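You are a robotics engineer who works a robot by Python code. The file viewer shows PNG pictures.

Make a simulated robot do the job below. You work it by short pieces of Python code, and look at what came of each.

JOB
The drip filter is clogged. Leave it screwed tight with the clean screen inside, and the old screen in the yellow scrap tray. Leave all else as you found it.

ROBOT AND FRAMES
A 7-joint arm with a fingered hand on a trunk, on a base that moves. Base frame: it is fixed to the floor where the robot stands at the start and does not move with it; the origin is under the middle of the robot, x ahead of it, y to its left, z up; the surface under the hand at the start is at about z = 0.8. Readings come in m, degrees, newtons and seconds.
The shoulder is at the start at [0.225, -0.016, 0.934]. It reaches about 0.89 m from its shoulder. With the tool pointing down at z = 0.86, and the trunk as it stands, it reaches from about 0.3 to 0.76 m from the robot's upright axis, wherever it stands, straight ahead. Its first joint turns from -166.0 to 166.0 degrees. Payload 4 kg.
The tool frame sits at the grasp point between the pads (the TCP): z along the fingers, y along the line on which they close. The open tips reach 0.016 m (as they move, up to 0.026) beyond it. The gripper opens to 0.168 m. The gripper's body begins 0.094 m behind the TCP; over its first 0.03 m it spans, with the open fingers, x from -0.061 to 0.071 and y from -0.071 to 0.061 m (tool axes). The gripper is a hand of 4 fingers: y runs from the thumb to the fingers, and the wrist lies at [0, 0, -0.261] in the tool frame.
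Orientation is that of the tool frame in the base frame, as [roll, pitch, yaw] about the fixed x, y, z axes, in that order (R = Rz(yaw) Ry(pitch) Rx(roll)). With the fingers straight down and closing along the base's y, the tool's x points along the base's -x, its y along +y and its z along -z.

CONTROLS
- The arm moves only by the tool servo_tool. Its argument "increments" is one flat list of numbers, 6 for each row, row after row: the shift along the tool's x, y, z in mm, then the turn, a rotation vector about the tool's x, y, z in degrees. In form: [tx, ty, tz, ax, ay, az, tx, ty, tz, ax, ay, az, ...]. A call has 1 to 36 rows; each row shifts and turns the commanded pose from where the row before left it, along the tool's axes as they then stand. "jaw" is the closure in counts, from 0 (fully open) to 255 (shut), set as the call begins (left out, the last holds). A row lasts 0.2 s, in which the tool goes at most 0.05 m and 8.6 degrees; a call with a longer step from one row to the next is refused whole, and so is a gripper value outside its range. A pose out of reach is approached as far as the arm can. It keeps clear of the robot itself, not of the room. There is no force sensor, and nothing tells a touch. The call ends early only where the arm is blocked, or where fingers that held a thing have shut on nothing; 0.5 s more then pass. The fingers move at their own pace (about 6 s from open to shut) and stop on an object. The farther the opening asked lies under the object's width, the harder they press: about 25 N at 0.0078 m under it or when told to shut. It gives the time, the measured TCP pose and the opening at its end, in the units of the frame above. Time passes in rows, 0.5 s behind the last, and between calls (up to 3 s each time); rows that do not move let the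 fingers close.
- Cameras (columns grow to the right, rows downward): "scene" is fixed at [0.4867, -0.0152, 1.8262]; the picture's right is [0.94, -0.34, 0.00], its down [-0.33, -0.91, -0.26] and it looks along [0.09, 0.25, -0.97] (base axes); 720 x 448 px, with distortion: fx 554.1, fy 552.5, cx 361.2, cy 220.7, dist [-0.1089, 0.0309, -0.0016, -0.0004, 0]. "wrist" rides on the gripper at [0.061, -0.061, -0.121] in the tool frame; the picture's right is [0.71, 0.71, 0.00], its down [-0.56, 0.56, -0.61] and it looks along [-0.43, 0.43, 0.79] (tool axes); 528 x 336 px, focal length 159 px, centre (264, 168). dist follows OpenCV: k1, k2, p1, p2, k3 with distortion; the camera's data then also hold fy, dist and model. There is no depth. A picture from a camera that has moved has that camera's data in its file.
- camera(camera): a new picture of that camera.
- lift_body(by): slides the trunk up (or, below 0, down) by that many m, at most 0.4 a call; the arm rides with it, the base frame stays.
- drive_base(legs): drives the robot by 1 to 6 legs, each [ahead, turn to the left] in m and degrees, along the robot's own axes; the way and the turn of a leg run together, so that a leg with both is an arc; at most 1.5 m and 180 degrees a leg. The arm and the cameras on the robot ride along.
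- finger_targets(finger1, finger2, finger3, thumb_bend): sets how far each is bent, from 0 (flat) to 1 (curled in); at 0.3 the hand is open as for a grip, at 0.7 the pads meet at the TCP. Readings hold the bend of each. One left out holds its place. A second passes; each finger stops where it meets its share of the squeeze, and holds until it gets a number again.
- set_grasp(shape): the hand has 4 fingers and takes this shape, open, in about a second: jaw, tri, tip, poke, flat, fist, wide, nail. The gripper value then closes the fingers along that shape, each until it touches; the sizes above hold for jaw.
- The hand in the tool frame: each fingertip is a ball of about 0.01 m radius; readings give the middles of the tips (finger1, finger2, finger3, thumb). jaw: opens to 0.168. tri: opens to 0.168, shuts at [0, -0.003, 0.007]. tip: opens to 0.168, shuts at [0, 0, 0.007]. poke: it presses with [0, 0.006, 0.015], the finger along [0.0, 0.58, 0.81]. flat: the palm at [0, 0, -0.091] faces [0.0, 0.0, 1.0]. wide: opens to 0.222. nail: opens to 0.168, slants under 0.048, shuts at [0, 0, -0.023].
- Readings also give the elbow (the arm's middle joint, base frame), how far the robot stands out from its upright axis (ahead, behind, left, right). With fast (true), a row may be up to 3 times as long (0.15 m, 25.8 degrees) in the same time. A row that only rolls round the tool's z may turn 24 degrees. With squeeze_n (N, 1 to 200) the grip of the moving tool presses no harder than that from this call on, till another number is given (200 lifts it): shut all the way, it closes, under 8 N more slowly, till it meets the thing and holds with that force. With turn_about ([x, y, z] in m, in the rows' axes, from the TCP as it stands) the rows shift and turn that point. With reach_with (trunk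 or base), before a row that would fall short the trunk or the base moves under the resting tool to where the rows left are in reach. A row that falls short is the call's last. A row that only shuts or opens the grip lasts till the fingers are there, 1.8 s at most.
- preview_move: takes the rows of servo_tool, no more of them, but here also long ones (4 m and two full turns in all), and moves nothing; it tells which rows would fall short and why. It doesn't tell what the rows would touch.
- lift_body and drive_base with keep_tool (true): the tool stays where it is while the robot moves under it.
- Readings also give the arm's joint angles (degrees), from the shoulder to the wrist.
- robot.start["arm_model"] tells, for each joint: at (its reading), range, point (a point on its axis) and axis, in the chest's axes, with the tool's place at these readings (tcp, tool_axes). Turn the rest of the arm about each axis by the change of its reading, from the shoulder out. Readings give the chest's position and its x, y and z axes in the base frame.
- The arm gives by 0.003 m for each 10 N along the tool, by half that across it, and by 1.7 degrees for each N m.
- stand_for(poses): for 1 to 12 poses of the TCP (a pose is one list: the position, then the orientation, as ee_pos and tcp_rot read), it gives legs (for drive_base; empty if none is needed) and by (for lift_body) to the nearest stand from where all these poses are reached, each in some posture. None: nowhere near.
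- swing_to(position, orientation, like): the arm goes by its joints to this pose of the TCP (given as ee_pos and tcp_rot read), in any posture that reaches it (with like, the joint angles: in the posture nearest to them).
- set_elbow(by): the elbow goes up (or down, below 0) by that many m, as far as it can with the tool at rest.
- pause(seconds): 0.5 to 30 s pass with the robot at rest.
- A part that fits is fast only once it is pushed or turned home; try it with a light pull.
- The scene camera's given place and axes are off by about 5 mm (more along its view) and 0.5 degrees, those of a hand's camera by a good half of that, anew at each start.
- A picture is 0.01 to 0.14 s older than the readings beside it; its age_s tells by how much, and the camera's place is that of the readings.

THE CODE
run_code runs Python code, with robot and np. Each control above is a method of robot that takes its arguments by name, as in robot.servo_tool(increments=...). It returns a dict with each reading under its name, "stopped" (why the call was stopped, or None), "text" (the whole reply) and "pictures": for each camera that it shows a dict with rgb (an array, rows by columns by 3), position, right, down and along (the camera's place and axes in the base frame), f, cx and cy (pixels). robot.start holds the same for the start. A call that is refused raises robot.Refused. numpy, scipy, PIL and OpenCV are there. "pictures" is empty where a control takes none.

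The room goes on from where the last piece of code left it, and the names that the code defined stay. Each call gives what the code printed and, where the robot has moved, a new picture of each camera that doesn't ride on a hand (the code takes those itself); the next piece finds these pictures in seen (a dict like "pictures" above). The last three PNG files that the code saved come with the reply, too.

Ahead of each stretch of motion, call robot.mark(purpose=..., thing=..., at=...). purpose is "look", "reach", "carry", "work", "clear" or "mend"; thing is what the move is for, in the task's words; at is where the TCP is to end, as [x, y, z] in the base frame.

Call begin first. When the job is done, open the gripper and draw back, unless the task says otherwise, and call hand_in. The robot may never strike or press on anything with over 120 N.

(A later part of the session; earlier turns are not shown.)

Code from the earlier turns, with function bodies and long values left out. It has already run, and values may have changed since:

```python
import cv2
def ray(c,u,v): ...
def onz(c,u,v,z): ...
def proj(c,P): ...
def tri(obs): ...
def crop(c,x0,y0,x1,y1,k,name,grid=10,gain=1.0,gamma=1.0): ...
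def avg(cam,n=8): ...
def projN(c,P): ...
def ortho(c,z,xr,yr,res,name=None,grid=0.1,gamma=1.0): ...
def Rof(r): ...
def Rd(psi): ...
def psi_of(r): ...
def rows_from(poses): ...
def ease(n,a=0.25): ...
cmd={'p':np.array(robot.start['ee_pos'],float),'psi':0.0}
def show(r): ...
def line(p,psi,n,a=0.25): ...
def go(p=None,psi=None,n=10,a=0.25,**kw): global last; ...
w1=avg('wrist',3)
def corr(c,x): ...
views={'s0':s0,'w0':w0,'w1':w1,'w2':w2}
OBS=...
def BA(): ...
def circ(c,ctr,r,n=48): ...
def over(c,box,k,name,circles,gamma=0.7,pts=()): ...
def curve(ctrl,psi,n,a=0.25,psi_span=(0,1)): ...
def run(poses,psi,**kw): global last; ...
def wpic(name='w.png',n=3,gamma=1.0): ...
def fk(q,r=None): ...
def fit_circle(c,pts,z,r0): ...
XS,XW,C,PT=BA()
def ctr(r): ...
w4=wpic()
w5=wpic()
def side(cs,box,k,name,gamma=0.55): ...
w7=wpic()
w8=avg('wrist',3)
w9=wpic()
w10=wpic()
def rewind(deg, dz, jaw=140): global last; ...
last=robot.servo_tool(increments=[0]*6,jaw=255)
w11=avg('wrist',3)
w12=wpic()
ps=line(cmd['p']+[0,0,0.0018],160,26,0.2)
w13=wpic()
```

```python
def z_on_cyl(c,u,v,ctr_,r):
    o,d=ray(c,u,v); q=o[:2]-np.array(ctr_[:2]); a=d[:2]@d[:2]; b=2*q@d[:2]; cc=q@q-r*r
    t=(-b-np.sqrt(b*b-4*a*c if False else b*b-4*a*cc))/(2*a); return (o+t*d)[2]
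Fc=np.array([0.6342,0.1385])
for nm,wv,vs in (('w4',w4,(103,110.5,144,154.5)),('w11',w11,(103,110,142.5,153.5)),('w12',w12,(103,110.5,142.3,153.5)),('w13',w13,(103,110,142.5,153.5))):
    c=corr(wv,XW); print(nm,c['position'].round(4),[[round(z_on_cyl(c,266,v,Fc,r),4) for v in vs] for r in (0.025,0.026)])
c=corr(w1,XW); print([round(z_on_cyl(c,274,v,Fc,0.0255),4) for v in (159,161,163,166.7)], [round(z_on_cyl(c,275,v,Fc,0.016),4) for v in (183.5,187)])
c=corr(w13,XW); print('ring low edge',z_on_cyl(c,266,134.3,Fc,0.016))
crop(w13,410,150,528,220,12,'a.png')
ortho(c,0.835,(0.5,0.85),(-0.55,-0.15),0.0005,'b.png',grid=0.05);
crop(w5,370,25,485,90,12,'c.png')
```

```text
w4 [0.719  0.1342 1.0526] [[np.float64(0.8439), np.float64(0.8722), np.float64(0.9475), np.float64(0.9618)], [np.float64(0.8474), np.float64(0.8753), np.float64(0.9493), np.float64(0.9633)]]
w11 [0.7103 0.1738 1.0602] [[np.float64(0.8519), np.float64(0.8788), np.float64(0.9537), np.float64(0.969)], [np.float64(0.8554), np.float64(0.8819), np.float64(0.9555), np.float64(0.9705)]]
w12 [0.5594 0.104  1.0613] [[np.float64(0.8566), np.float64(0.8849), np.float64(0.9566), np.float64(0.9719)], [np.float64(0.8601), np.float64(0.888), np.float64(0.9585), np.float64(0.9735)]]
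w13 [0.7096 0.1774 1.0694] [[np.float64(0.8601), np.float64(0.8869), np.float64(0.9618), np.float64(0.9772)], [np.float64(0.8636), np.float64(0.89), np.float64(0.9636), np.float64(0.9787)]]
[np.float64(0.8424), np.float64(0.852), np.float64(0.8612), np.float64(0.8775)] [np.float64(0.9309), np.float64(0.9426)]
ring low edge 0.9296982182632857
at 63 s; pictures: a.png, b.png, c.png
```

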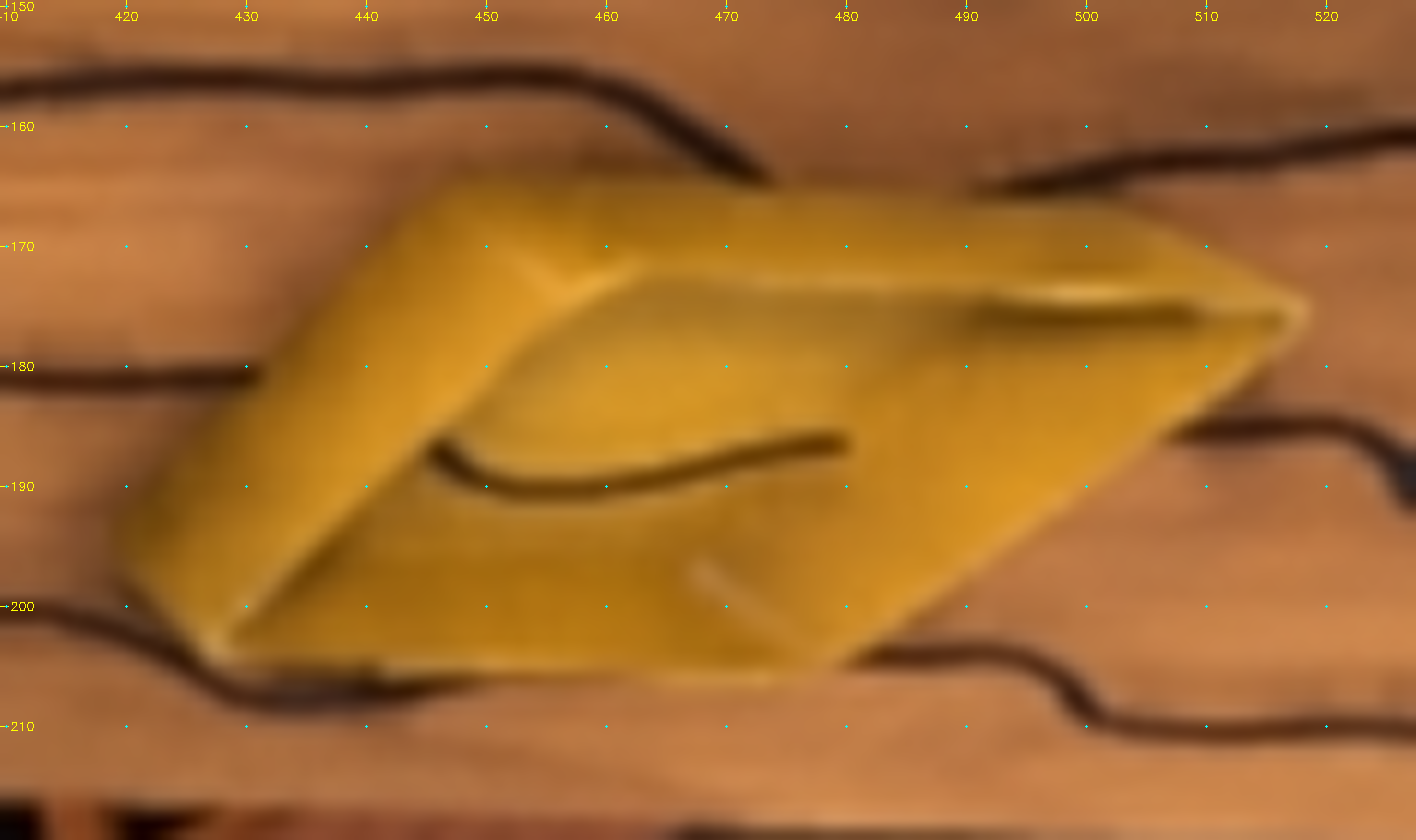

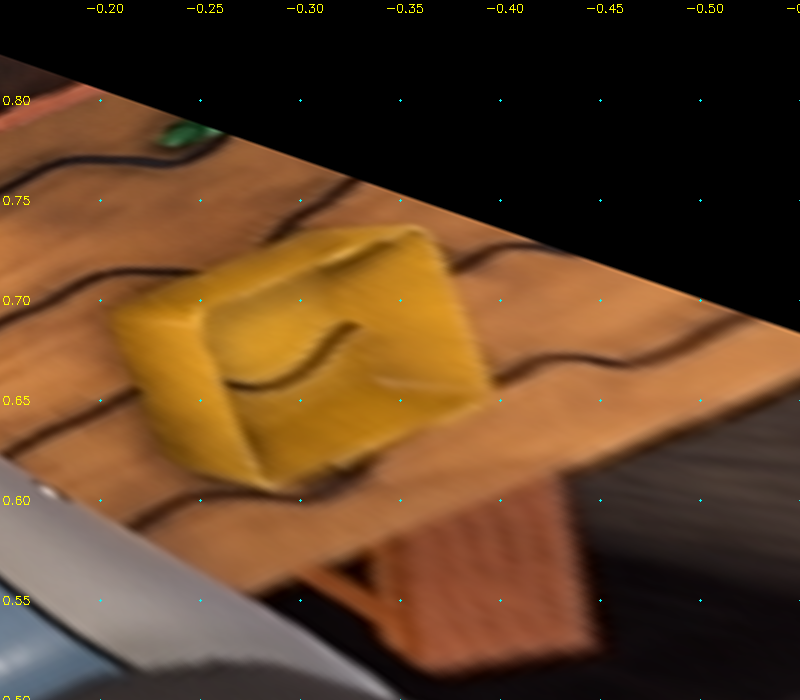

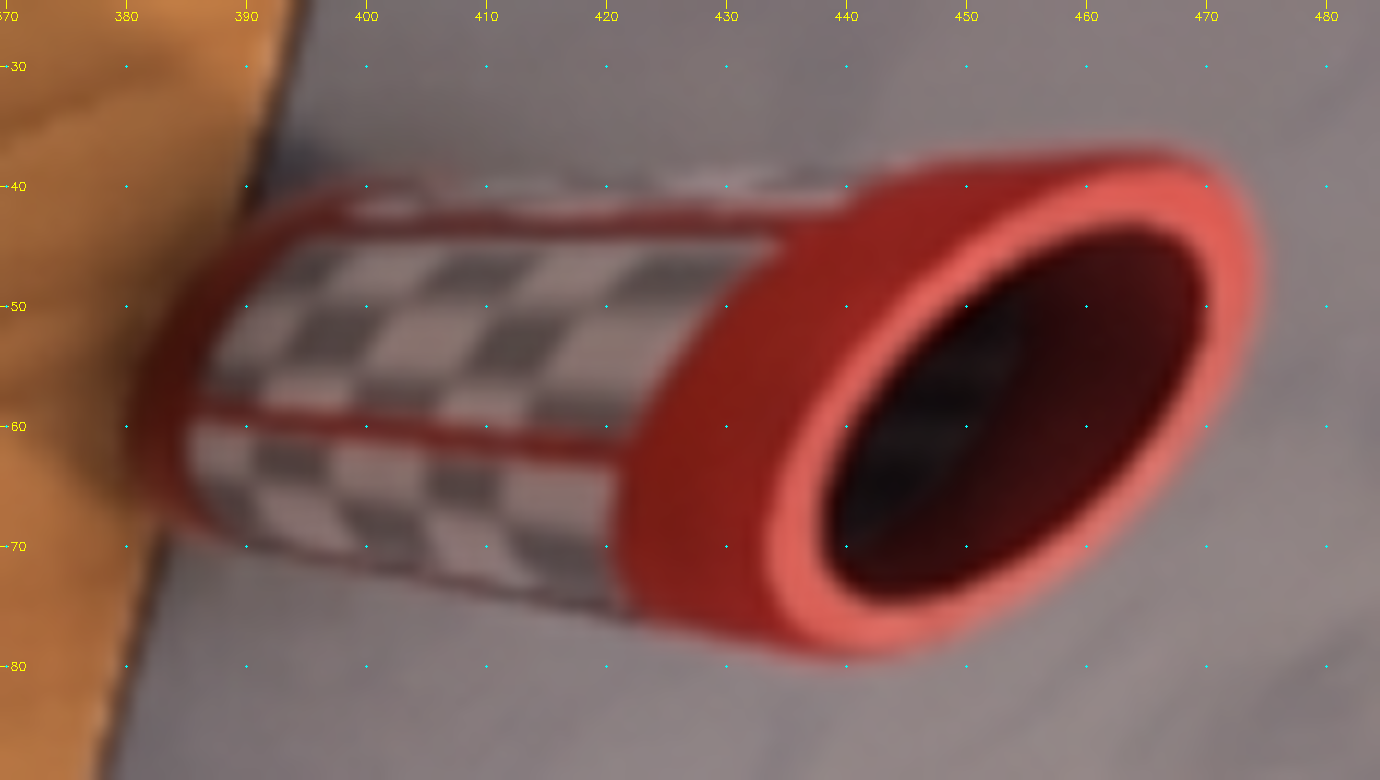

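```python
def path(wps,psi,n,rad=0.03,a=0.25,psi_span=(0,1),slow=None):
    W=[cmd['p'].copy()]+[np.array(w_,float) for w_ in wps]
    rads=rad if hasattr(rad,'__len__') else [rad]*len(W)
    pts=[W[0]]
    for i in range(1,len(W)-1):
        d0=W[i]-W[i-1]; d1=W[i+1]-W[i]; l0=np.linalg.norm(d0); l1=np.linalg.norm(d1)
        r_=rads[i-1]; ra,rb=(r_ if hasattr(r_,'__len__') else (r_,r_))
        A=W[i]-d0/l0*min(ra,l0); B=W[i]+d1/l1*min(rb,l1)
        pts+=[(1-t)**2*A+2*t*(1-t)*W[i]+t*t*B for t in np.linspace(0,1,30)]
    pts.append(W[-1]); B=np.array(pts)
    L=np.concatenate([[0],np.cumsum(np.linalg.norm(np.diff(B,axis=0),axis=1))]); tot=L[-1]; L/=tot
    out=[]
    for sft in ease(n,a):
        p=np.array([np.interp(sft,L,B[:,i]) for i in range(3)])
        q=np.clip((sft-psi_span[0])/(psi_span[1]-psi_span[0]),0,1)
        out.append((p,Rd(cmd['psi']+(psi-cmd['psi'])*q)))
    rw=np.array(rows_from(out)).reshape(-1,6)
    print('len %.3f max step %.1f mm %.1f deg'%(tot,np.linalg.norm(rw[:,:3],axis=1).max(),np.linalg.norm(rw[:,3:],axis=1).max()))
    return out
def ok(ps):
    t=robot.preview_move(increments=rows_from(ps))['text']; print(t); assert t.startswith('every')
cmd['p']=np.array([0.634,0.1395,0.949])
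BS=np.array([0.56,0.02])
ps=path([[0.634,0.1395,1.08],[*BS,1.08],[*BS,0.902]],125,26,rad=[(0.03,0.05),(0.085,0.12)],a=0.35,psi_span=(0.25,0.85))
ok(ps)
robot.mark(purpose='carry',thing='drip filter bowl',at=[0.56,0.02,0.887])
run(ps,125); ctr(last)
w14=wpic(); s14=avg('scene',4)
crop(s14,370,215,460,300,11,'c.png',gamma=0.6)
side([w13,w14],(215,75,315,215),8,'a.png')
```

```text
len 0.398 max step 20.5 mm 3.0 deg
would fall short: row 5, 6, 7, 8, 9 (row 5: joint 7 at its end (1 is at the shoulder); short by 0.014 m and 0.0 degrees; another posture of the arm reaches the last pose; with reach_with the robot looks for a place from which the rows are in reach)
fingertips at the last pose, as now bent (base frame): [[0.579, -0.007, 0.897], [0.533, 0.001, 0.897], [0.542, 0.045, 0.897], [0.585, 0.038, 0.898]]
Traceback (most recent call last):
  File "code23", line 26, in <module>
    ok(ps)
    ~~^^^^
  File "code23", line 22, in ok
    t=robot.preview_move(increments=rows_from(ps))['text']; print(t); assert t.startswith('every')
                                                                             ~~~~~~~~~~~~^^^^^^^^^
AssertionError
at 63 s; pictures: scene
```

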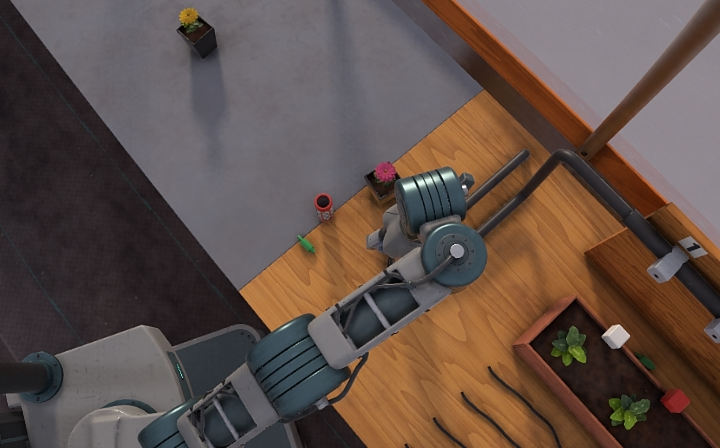

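```python
def with_off(ps,off):
    # keep the held thing's axis (off, tool frame) on the path, as it was at the first pose
    o0=ps[0][1].apply(off); return [(p+o0-R.apply(off),R) for p,R in ps]
for psi_e,span in ((100,(0.04,0.6)),(90,(0.04,0.5)),(80,(0.03,0.55))):
    ps=with_off(path([[0.634,0.1395,1.08],[*BS,1.08],[*BS,0.902]],psi_e,28,rad=[(0.03,0.05),(0.085,0.12)],a=0.35,psi_span=span),[0.0017,0.001,0])
    print(psi_e,robot.preview_move(increments=rows_from(ps))['text'])
```

```text
len 0.398 max step 19.0 mm 5.1 deg
100 would fall short: row 5, 6, 7, 8, 9, 10 (row 5: joint 7 at its end (1 is at the shoulder); short by 0.004 m and 1.0 degrees; another posture of the arm reaches the last pose; with reach_with the robot looks for a place from which the rows are in reach)
fingertips at the last pose, as now bent (base frame): [[0.567, -0.012, 0.897], [0.529, 0.014, 0.897], [0.556, 0.051, 0.897], [0.592, 0.025, 0.898]]
len 0.398 max step 19.0 mm 7.3 deg
90 would fall short: row 6, 7, 8, 9, 10 (row 6: joint 7 at its end (1 is at the shoulder); short by 0.015 m and 6.0 degrees; another posture of the arm reaches the last pose; with reach_with the robot looks for a place from which the rows are in reach)
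fingertips at the last pose, as now bent (base frame): [[0.562, -0.013, 0.897], [0.529, 0.02, 0.897], [0.562, 0.051, 0.897], [0.593, 0.02, 0.898]]
len 0.398 max step 19.0 mm 7.4 deg
80 would fall short: row 6, 7, 8, 9, 10 (row 6: joint 7 at its end (1 is at the shoulder); short by 0.013 m and 5.0 degrees; another posture of the arm reaches the last pose; with reach_with the robot looks for a place from which the rows are in reach)
fingertips at the last pose, as now bent (base frame): [[0.557, -0.013, 0.897], [0.53, 0.026, 0.897], [0.568, 0.05, 0.897], [0.593, 0.015, 0.898]]
at 63 s; pictures: scene
```

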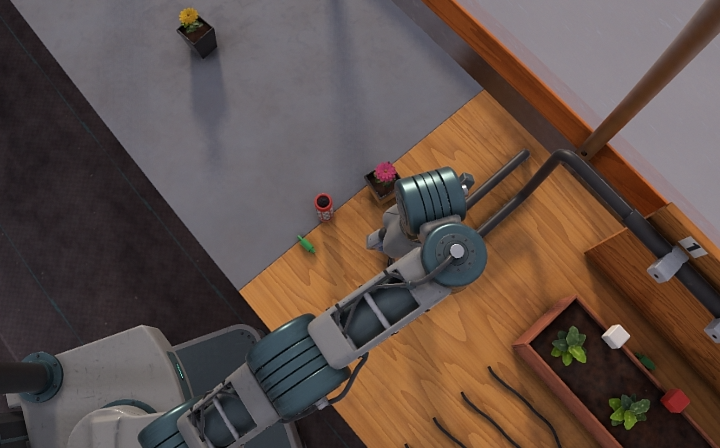

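```python
dz=0.094
for psi_e,span,zt in ((100,(0.0,0.5),0.975),(70,(0.0,0.6),0.975),(45,(0.0,0.8),0.975),(20,(0.0,1.0),0.975),(150,(0.0,1.0),0.975)):
    ps=path([[0.634,0.1395,zt],[*BS,zt],[*BS,0.887-dz]],psi_e,28,rad=[(0.02,0.04),(0.095,0.12)],a=0.25,psi_span=span)
    print(psi_e,robot.preview_move(increments=rows_from(ps))['text'])
print(robot.stand_for(poses=[[0.66,-0.32,0.9,180,0,180],[0.634,0.139,1.06,180,0,180],[0.527,0.287,0.87,180,0,180]]))
```

```text
len 0.298 max step 13.0 mm 5.2 deg
100 every row is in reach
fingertips at the last pose, as now bent (base frame): [[0.565, -0.013, 0.787], [0.527, 0.014, 0.787], [0.554, 0.05, 0.787], [0.59, 0.025, 0.788]]
len 0.298 max step 13.0 mm 6.5 deg
70 every row is in reach
fingertips at the last pose, as now bent (base frame): [[0.548, -0.011, 0.787], [0.529, 0.031, 0.787], [0.57, 0.049, 0.787], [0.589, 0.009, 0.788]]
len 0.298 max step 13.0 mm 6.3 deg
45 every row is in reach
fingertips at the last pose, as now bent (base frame): [[0.536, -0.004, 0.787], [0.536, 0.043, 0.787], [0.581, 0.042, 0.787], [0.581, -0.002, 0.788]]
len 0.298 max step 13.0 mm 6.1 deg
20 every row is in reach
fingertips at the last pose, as now bent (base frame): [[0.528, 0.009, 0.787], [0.548, 0.051, 0.787], [0.589, 0.03, 0.787], [0.57, -0.009, 0.788]]
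len 0.298 max step 13.0 mm 0.4 deg
150 every row is in reach
fingertips at the last pose, as now bent (base frame): [[0.588, 0.003, 0.787], [0.543, -0.009, 0.787], [0.533, 0.035, 0.787], [0.575, 0.047, 0.788]]
{'stopped': None, 'text': 'legs: [[0.15, 0.0], [0.0, 15.0]]\nby: 0.0', 'legs': [[0.15, 0.0], [0.0, 15.0]], 'by': 0.0, 'pictures': {}}
at 63 s; pictures: scene
```

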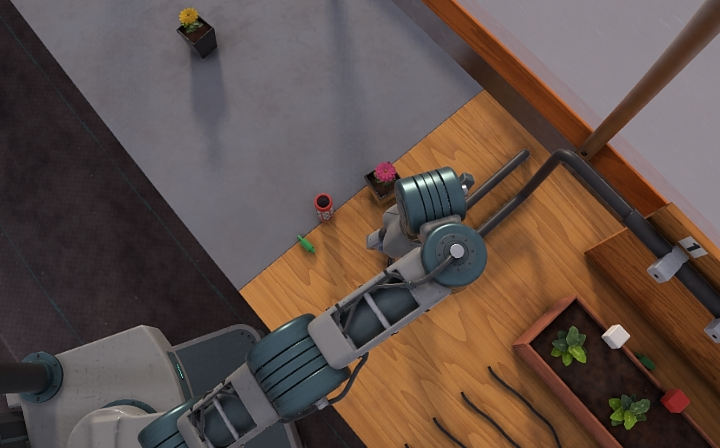

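```python
robot.mark(purpose='carry',thing='drip filter bowl',at=[0.56,0.02,0.887])
last=robot.lift_body(by=0.09); show(last); ctr(last)
w14=wpic()
side([w13,w14],(215,60,315,215),7,'a.png')
```

```text
{'time_s': 65.0, 'stopped': None, 'ee_pos': [0.6329, 0.1394, 1.0398], 'tcp_rot': [179.9, 0.1, -20.1], 'grip_width': 0.0482, 'bend': [0.59, 0.59, 0.6, 0.59], 'joint angles': [12.2, -26.1, 44.0, 46.1, -72.6, 90.1, -163.4], 'trunk travel left (down, up)': [-0.585, 0.005], 'robot x, y, heading': [-0.0021, -0.0006, 0.0]} psi 159.9
  tips [[0.0338, -0.0002, 0.0055], [0.0002, 0.0327, 0.0066], [-0.0305, 0.0006, 0.0058], [-0.0002, -0.0307, 0.0045]]
  held centre (tool) mm [ 1.7  1.  32. ] base [0.6341 0.1379 1.0342] fk [0.6332 0.14   1.0406]
at 65 s; pictures: scene, w.png, a.png
```

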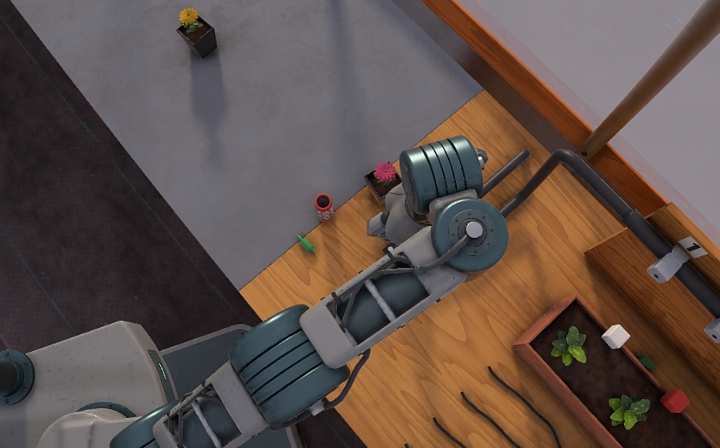

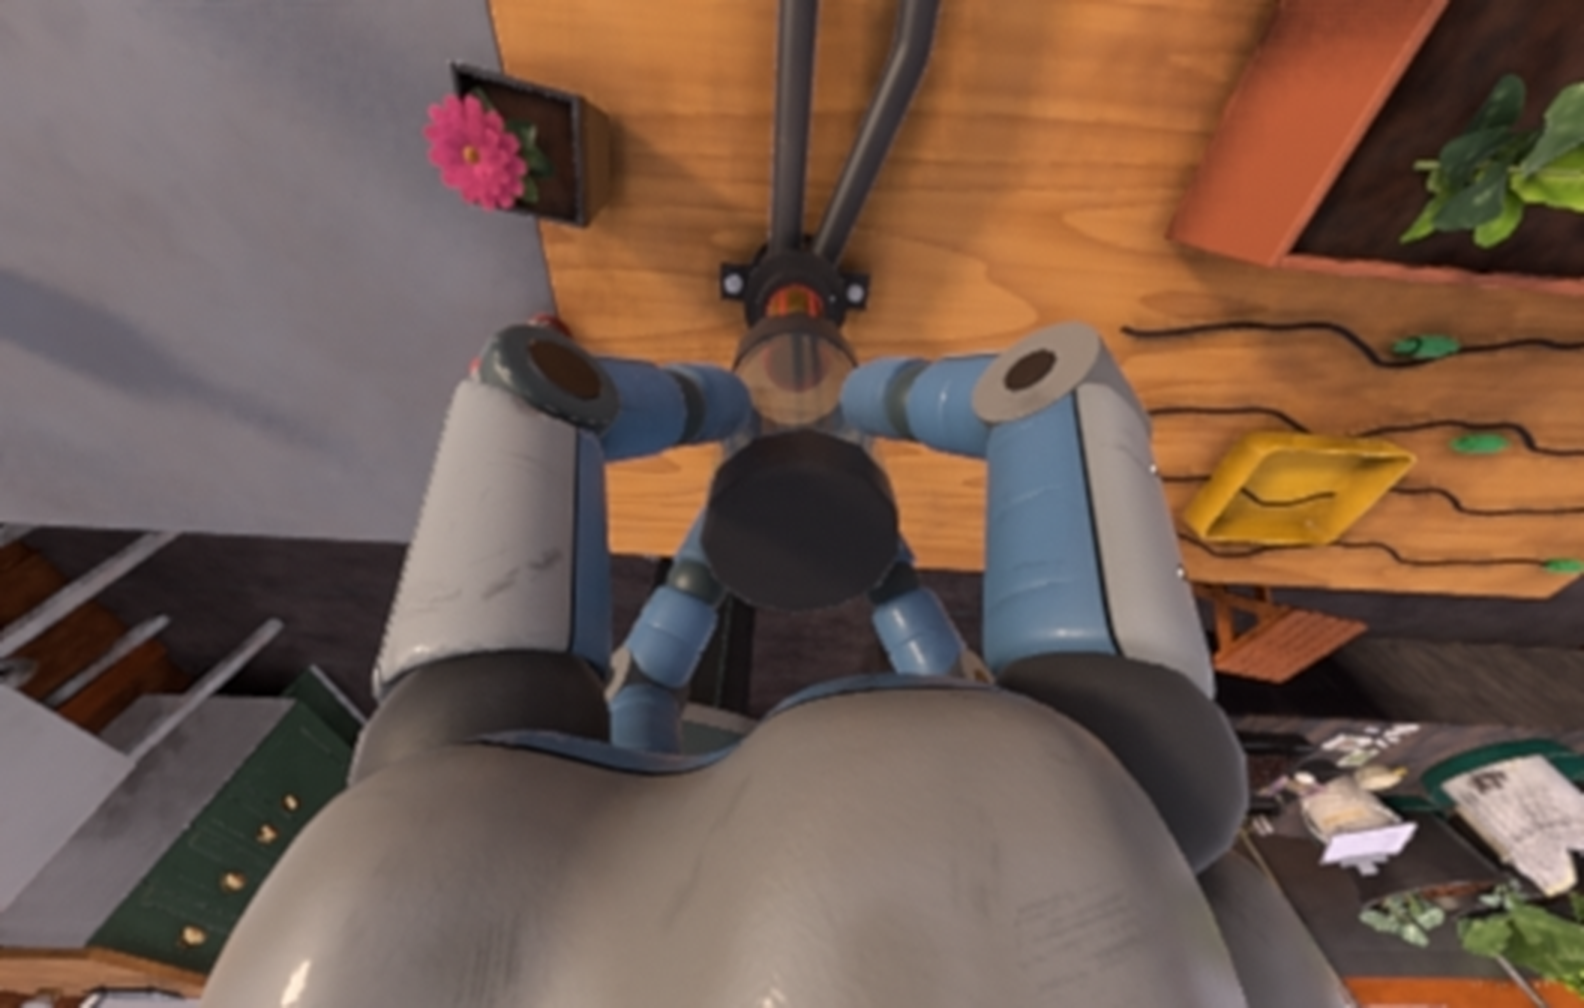

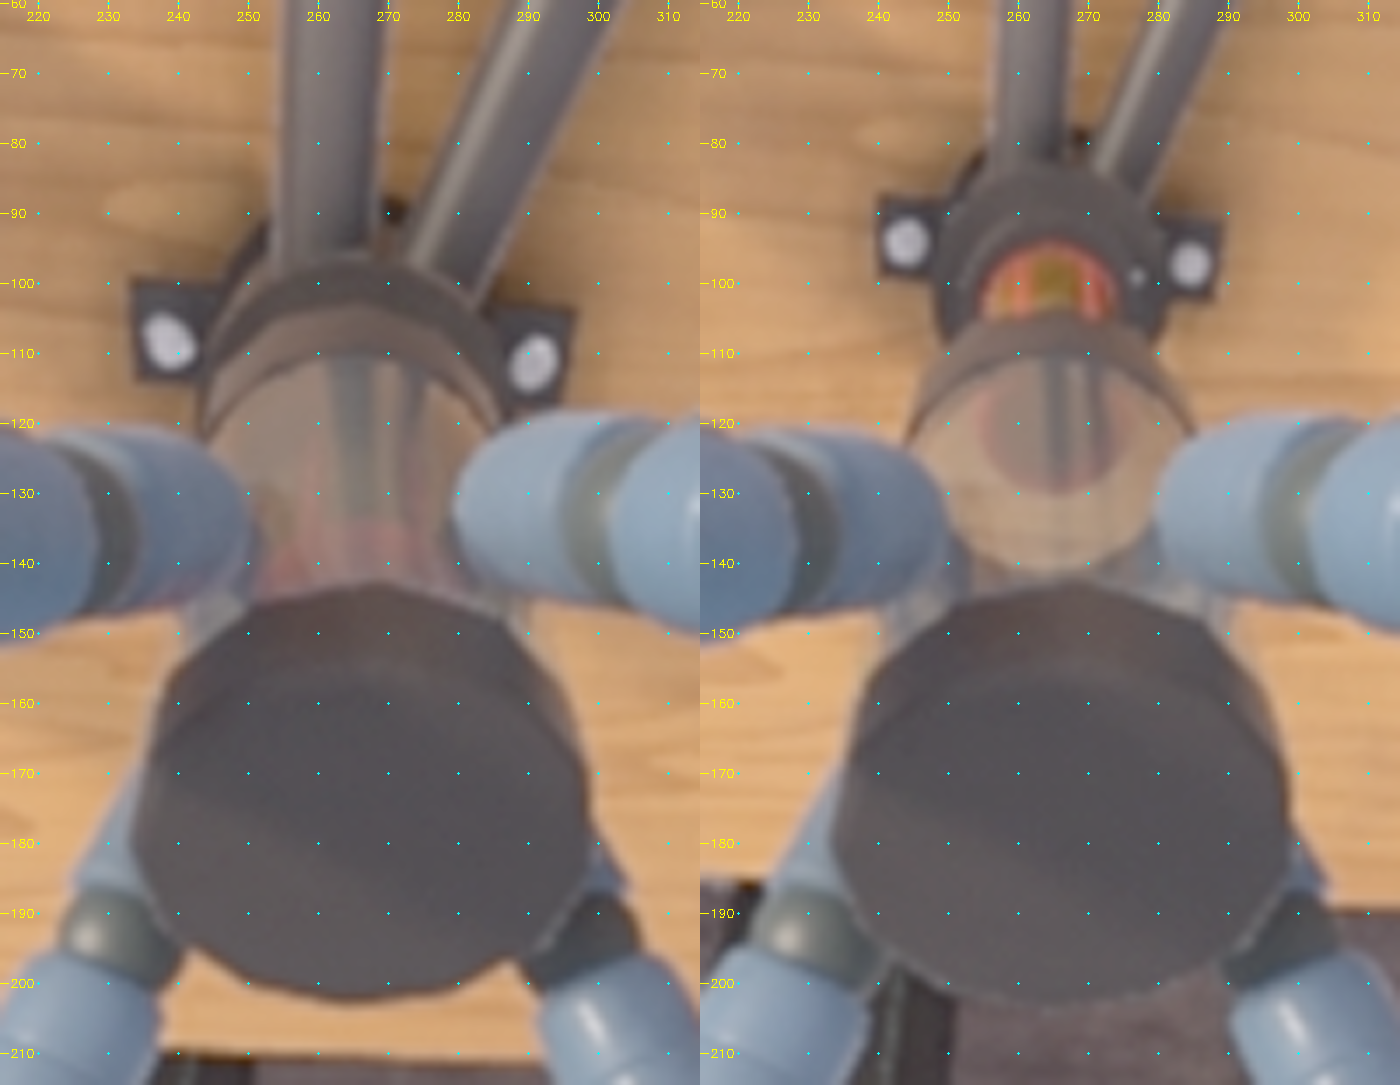

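```python
cmd['p']=np.array([0.6335,0.1397,1.0397])
ps=path([[0.6335,0.1397,1.068],[*BS,1.068],[*BS,0.886]],100,26,rad=[(0.02,0.04),(0.09,0.12)],a=0.4,psi_span=(0,0.7))
ok(ps)
run(ps,100); ctr(last)
w15=wpic(); s15=avg('scene',4)
crop(s15,370,215,460,300,11,'c.png',gamma=0.6)
side([w14,w15],(215,75,315,215),8,'a.png')
```

```text
len 0.302 max step 16.3 mm 4.6 deg
every row is in reach
fingertips at the last pose, as now bent (base frame): [[0.566, -0.012, 0.88], [0.528, 0.014, 0.88], [0.555, 0.051, 0.88], [0.591, 0.025, 0.881]]
{'time_s': 70.4, 'stopped': None, 'ee_pos': [0.5605, 0.0209, 0.8873], 'tcp_rot': [179.7, -0.1, -79.9], 'grip_width': 0.0482, 'bend': [0.59, 0.59, 0.6, 0.59], 'joint angles': [80.8, -94.3, 79.0, 11.2, -67.4, 90.1, -109.2], 'trunk travel left (down, up)': [-0.585, 0.005], 'robot x, y, heading': [-0.0021, -0.0006, 0.0]} psi 100.1
  tips [[0.0338, -0.0002, 0.0055], [0.0002, 0.0327, 0.0066], [-0.0305, 0.0006, 0.0058], [-0.0002, -0.0307, 0.0045]]
  held centre (tool) mm [ 1.7  1.  32. ] base [0.5598 0.0191 0.8817] fk [0.5603 0.0206 0.8873]
at 70 s; pictures: scene, w.png, c.png, a.png
```

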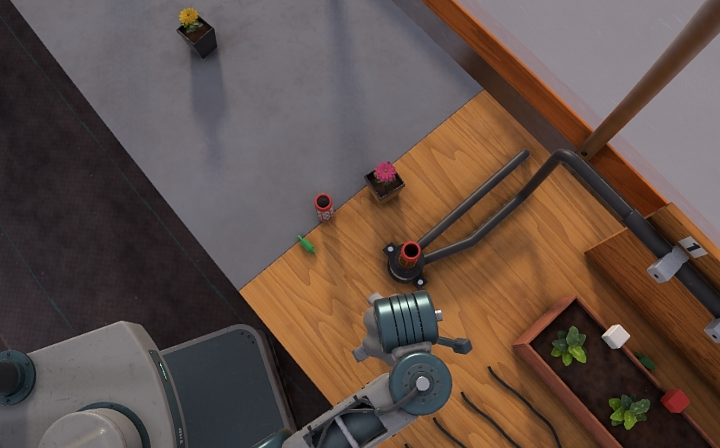

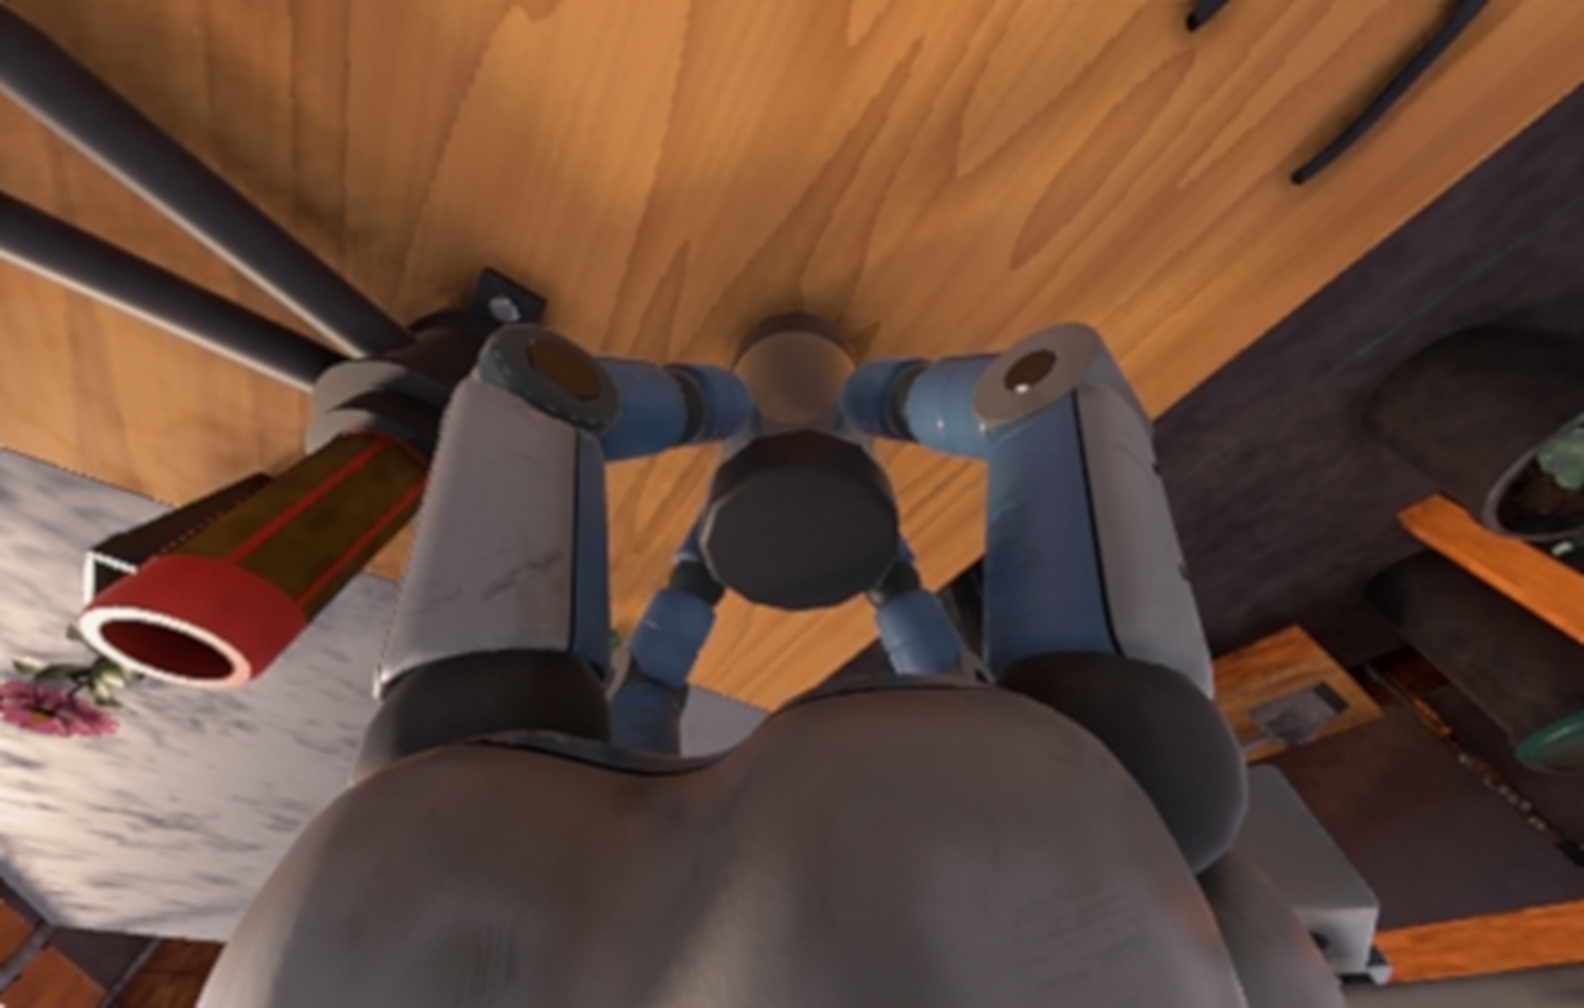

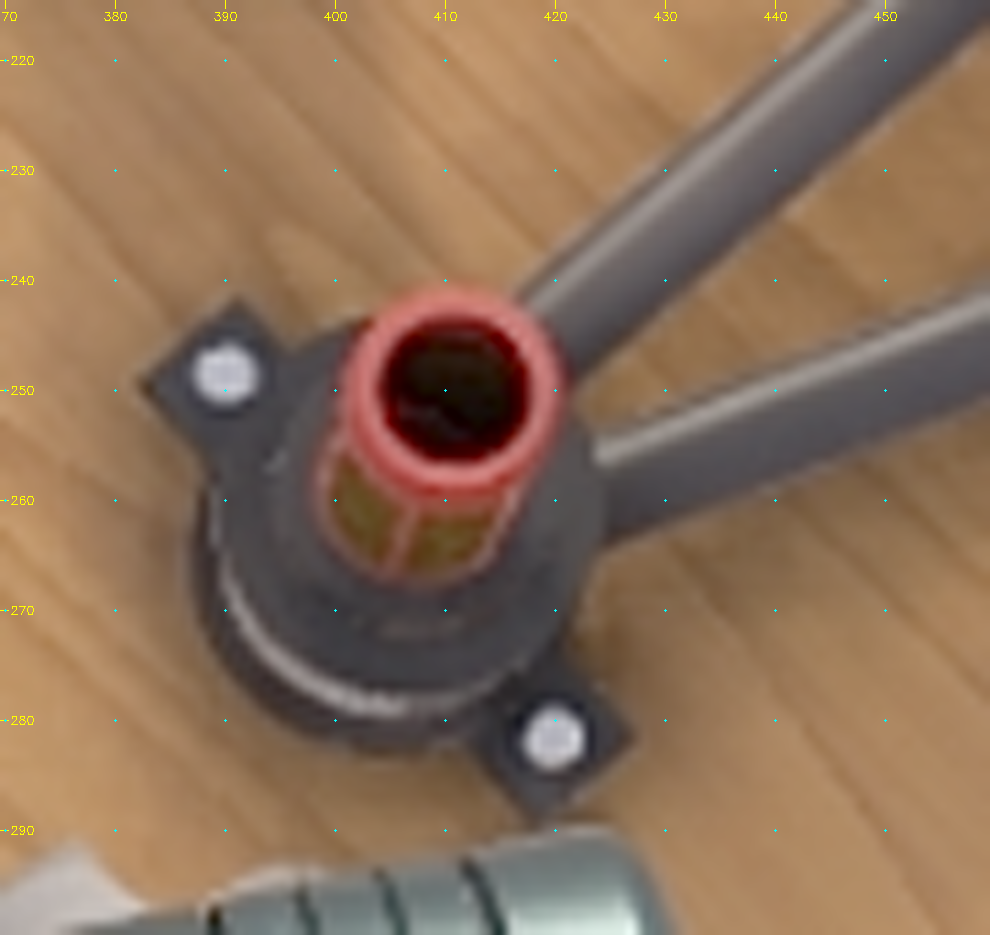

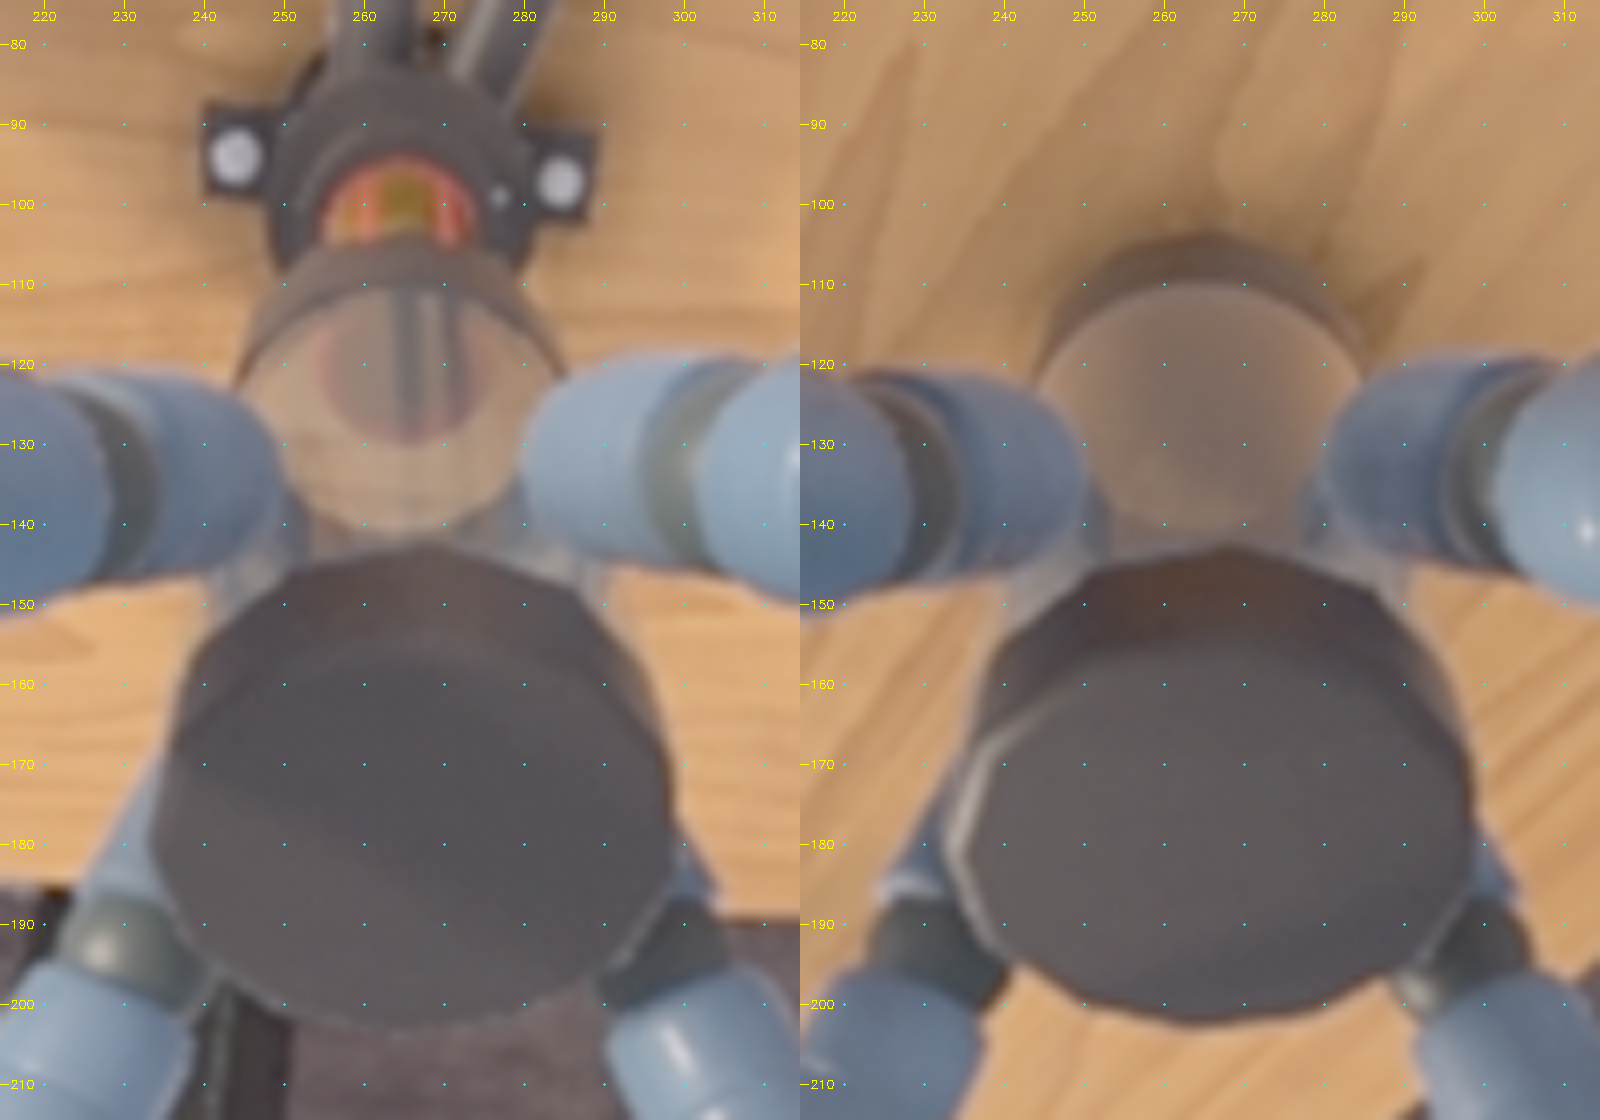

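```python
from scipy import ndimage as ndi
def hole(c,seed,thr,ch=0):
    a=c['rgb'][...,ch].astype(np.float32); k=6
    x0,y0=max(0,int(seed[0])-35),max(0,int(seed[1])-35)
    A=cv2.resize(a[y0:y0+70,x0:x0+70],None,fx=k,fy=k,interpolation=cv2.INTER_CUBIC)
    lab,_=ndi.label(A<thr); m=ndi.binary_fill_holes(lab==lab[int((seed[1]-y0+.5)*k),int((seed[0]-x0+.5)*k)])
    cn=max(cv2.findContours(m.astype(np.uint8),cv2.RETR_EXTERNAL,cv2.CHAIN_APPROX_NONE)[0],key=len)[::5,0].astype(float)
    return (cn+.5)/k-.5+[x0,y0]
views.update(w5=w5,w9=w9,w12=w12,w15=w15,s15=s15,w14=w14,w7=w7)
OBS['scr']=OBS['scr'][:4]
for k,seed in (('w5',(452,58)),('w9',(422,132)),('w12',(436,96)),('w7',(127,158))):
    x,uv=fit_circle(corr(views[k],XW),hole(views[k],seed,125),0.8855,0.012); print(k,x.round(4),uv.round(1)); OBS['scr'].append((k,*uv))
OBS['old']=[]
for k,seed,X,thr in (('w15',(55,216),XW,150),('s15',(411,250),XS,110)):
    x,uv=fit_circle(corr(views[k],X),hole(views[k],seed,thr),0.946,0.012); print(k,x.round(4),uv.round(1)); OBS['old'].append((k,*uv))
OBS['b1']=OBS['b1'][:3]+[('w5',290.6,108.8),('w12',291,111.5),('w14',244,94),('w7',236.5,110.3)]
OBS['b2']=OBS['b2'][:3]+[('w9',237.6,105.3),('w12',238.3,110.3),('w14',284.6,97.3)]
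XS,XW,C,PT=BA()
crop(w15,15,80,190,240,7,'a.png',gamma=0.6)
crop(w14,385,130,480,195,14,'b.png')
```

```text
w5 [0.5282 0.2842 0.0112] [453.3  59.8]
w9 [0.5267 0.285  0.0109] [420.6 131.7]
w12 [0.5286 0.2853 0.011 ] [435.8  96.7]
w7 [0.5265 0.2858 0.0112] [126.5 158.3]
w15 [0.6335 0.1272 0.0104] [ 56.2 216.7]
s15 [0.6332 0.1379 0.0115] [410.9 250.1]
cost 24.219334798338718 scene [ 0.0032 -0.0039 -0.0077] [ 0.1   0.01 -0.04] wrist [-0.      0.0008  0.0023] [-0.09 -0.04  0.02]
top [0.6343 0.1383 0.9631] [0.0004 0.0004 0.0026]
b1 [0.6191 0.1767 0.8088] [0.0004 0.0004 0.003 ]
b2 [0.6492 0.0988 0.8088] [0.0004 0.0004 0.003 ]
scr [0.5275 0.2864 0.8849] [0.0007 0.0006 0.0026]
old [0.6344 0.1381 0.9414] [0.0006 0.0008 0.0025]
at 70 s; pictures: a.png, b.png
```

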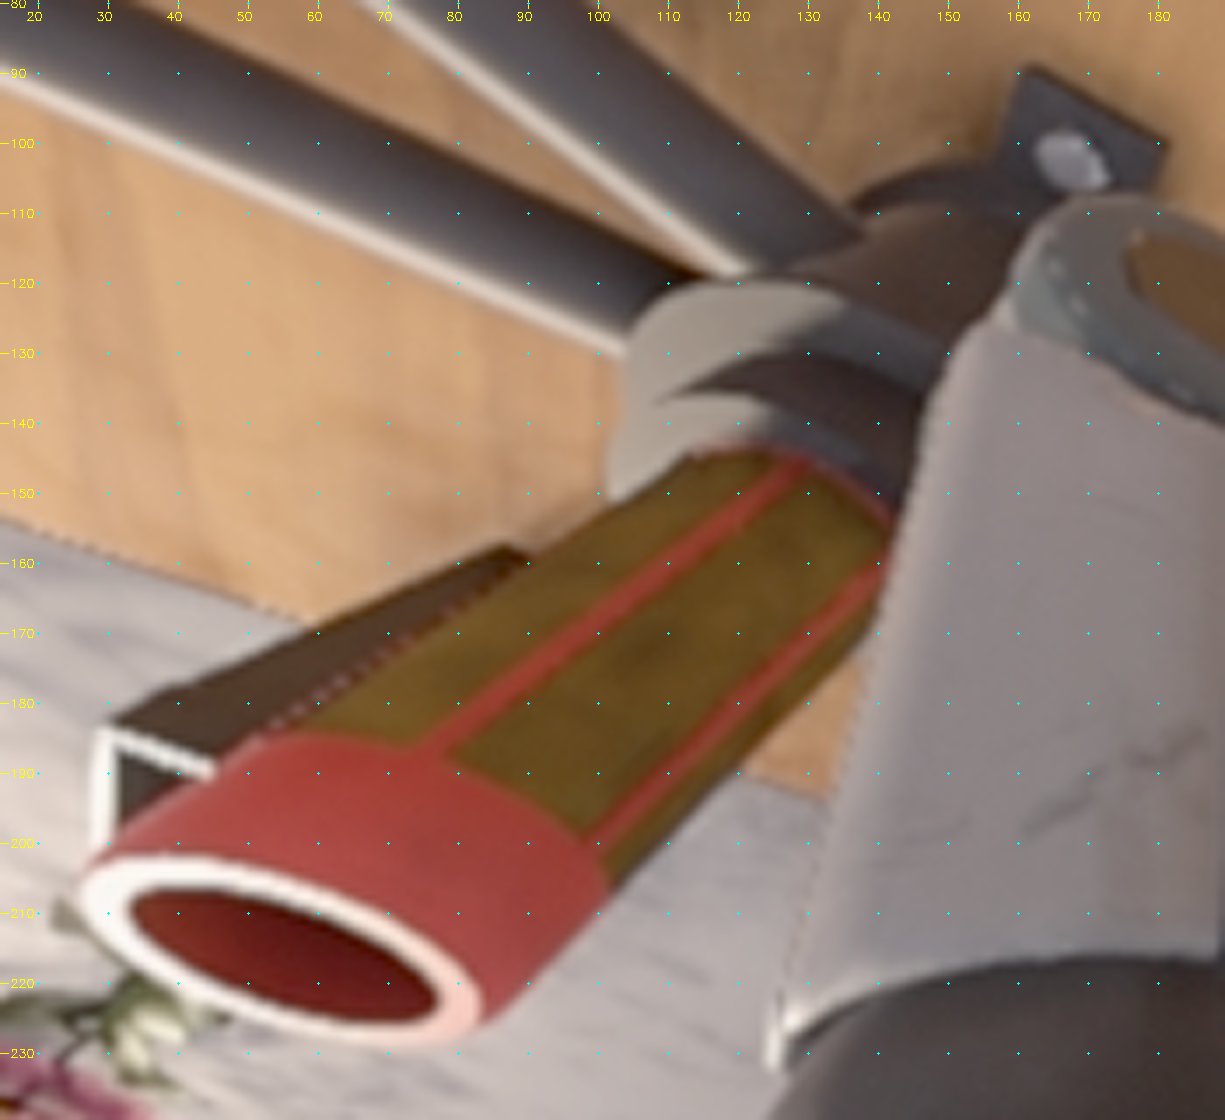

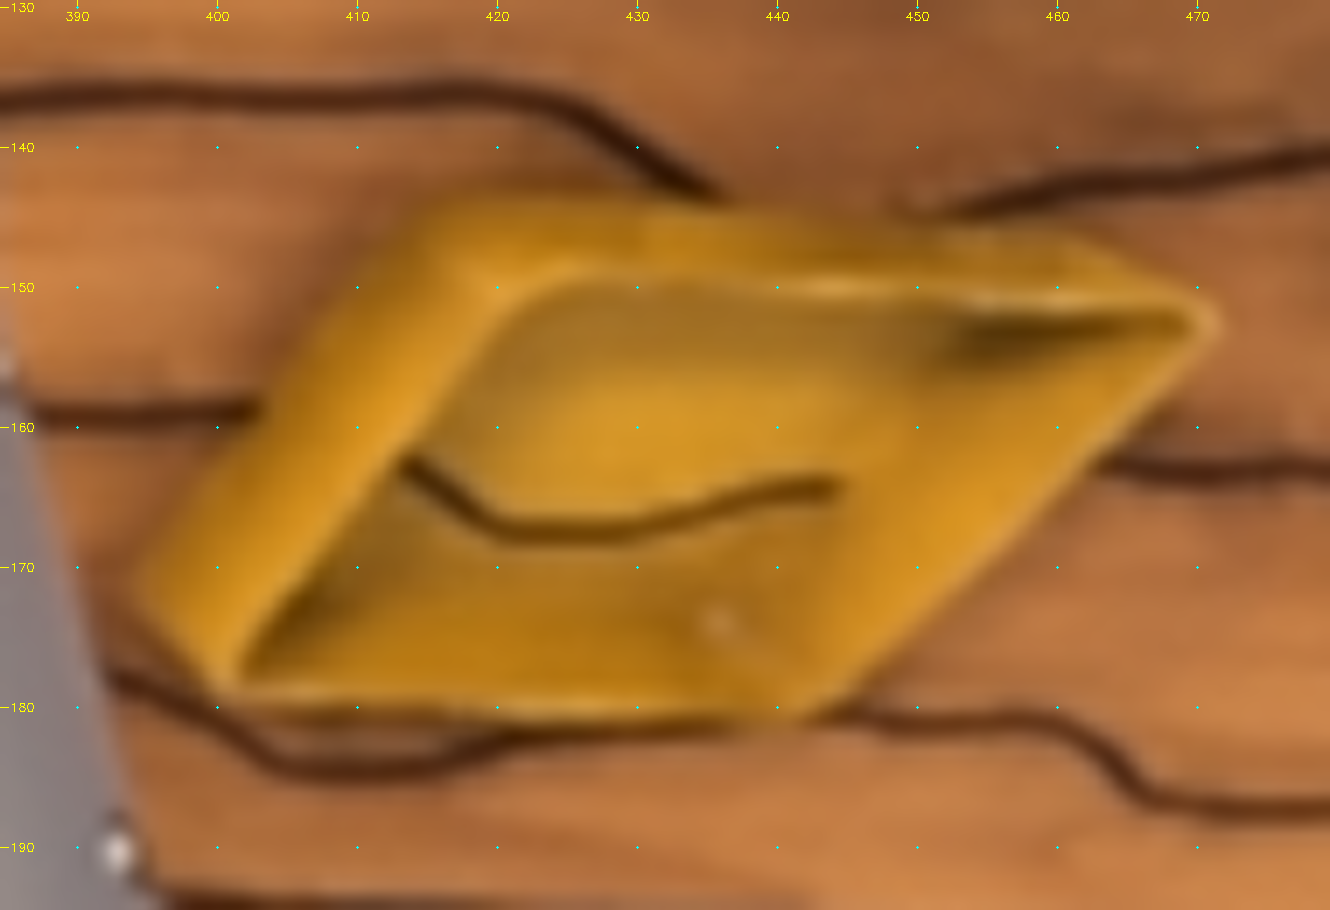

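```python
c13=corr(w13,XW); c14=C['w14']
TC=[tri([(c13,*a),(c14,*b)]) for a,b in (((458,171.5),(421.5,148.3)),((521,175),(473,151.5)),((478,206.2),(442,181)),((425.5,204.5),(399.3,179.3)))]
for t in TC: print(t[0].round(4),np.round(t[1],4))
T=np.mean([t[0] for t in TC],0); print(T)
print('bottom corners',onz(c14,414.5,143.3,0.8).round(3),onz(c14,461,146.5,0.8).round(3),onz(c14,394,172,0.8).round(3))
FX=np.array([0.6343,0.1383])
def chain(wps):
    ps=[(cmd['p'].copy(),Rd(cmd['psi']))]; p0,a0=cmd['p'].copy(),cmd['psi']
    for p,a in wps:
        p=np.array(p,float); n=max(1,int(np.ceil(max(np.linalg.norm(p-p0)/0.08,abs(a-a0)/60))))
        for t in np.linspace(0,1,n+1)[1:]: ps.append((p0+(p-p0)*t,Rd(a0+(a-a0)*t)))
        p0,a0=p,a
    print(len(ps)-1,robot.preview_move(increments=rows_from(ps))['text'].split('\n')[0])
for a1,a2 in ((100,100),(100,50),(80,20),(60,0)):
    chain([([*BS,0.98],100),([*FX,0.98],a1),([*FX,0.93],a1),([*FX,1.01],a1),([T[0],T[1],0.95],a2),([T[0],T[1],0.876],a2)])
```

```text
[ 0.6908 -0.2557  0.8274] [0.0007 0.0007]
[ 0.7383 -0.3747  0.8301] [0.0009 0.0009]
[ 0.6482 -0.4015  0.8342] [0.0019 0.0019]
[ 0.5987 -0.2986  0.8269] [0.0006 0.0006]
[ 0.66900968 -0.33261181  0.82965053]
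bottom corners [ 0.691 -0.261  0.8  ] [ 0.735 -0.379  0.8  ] [ 0.602 -0.297  0.8  ]
13 would fall short: row 12, 13 (row 12: joint 7 at its end (1 is at the shoulder); short by 0.021 m and 0.0 degrees; another posture of the arm reaches the last pose; with reach_with the robot looks for a place from which the rows are in reach)
13 every row is in reach
13 every row is in reach
13 every row is in reach
at 70 s; pictures: scene
```

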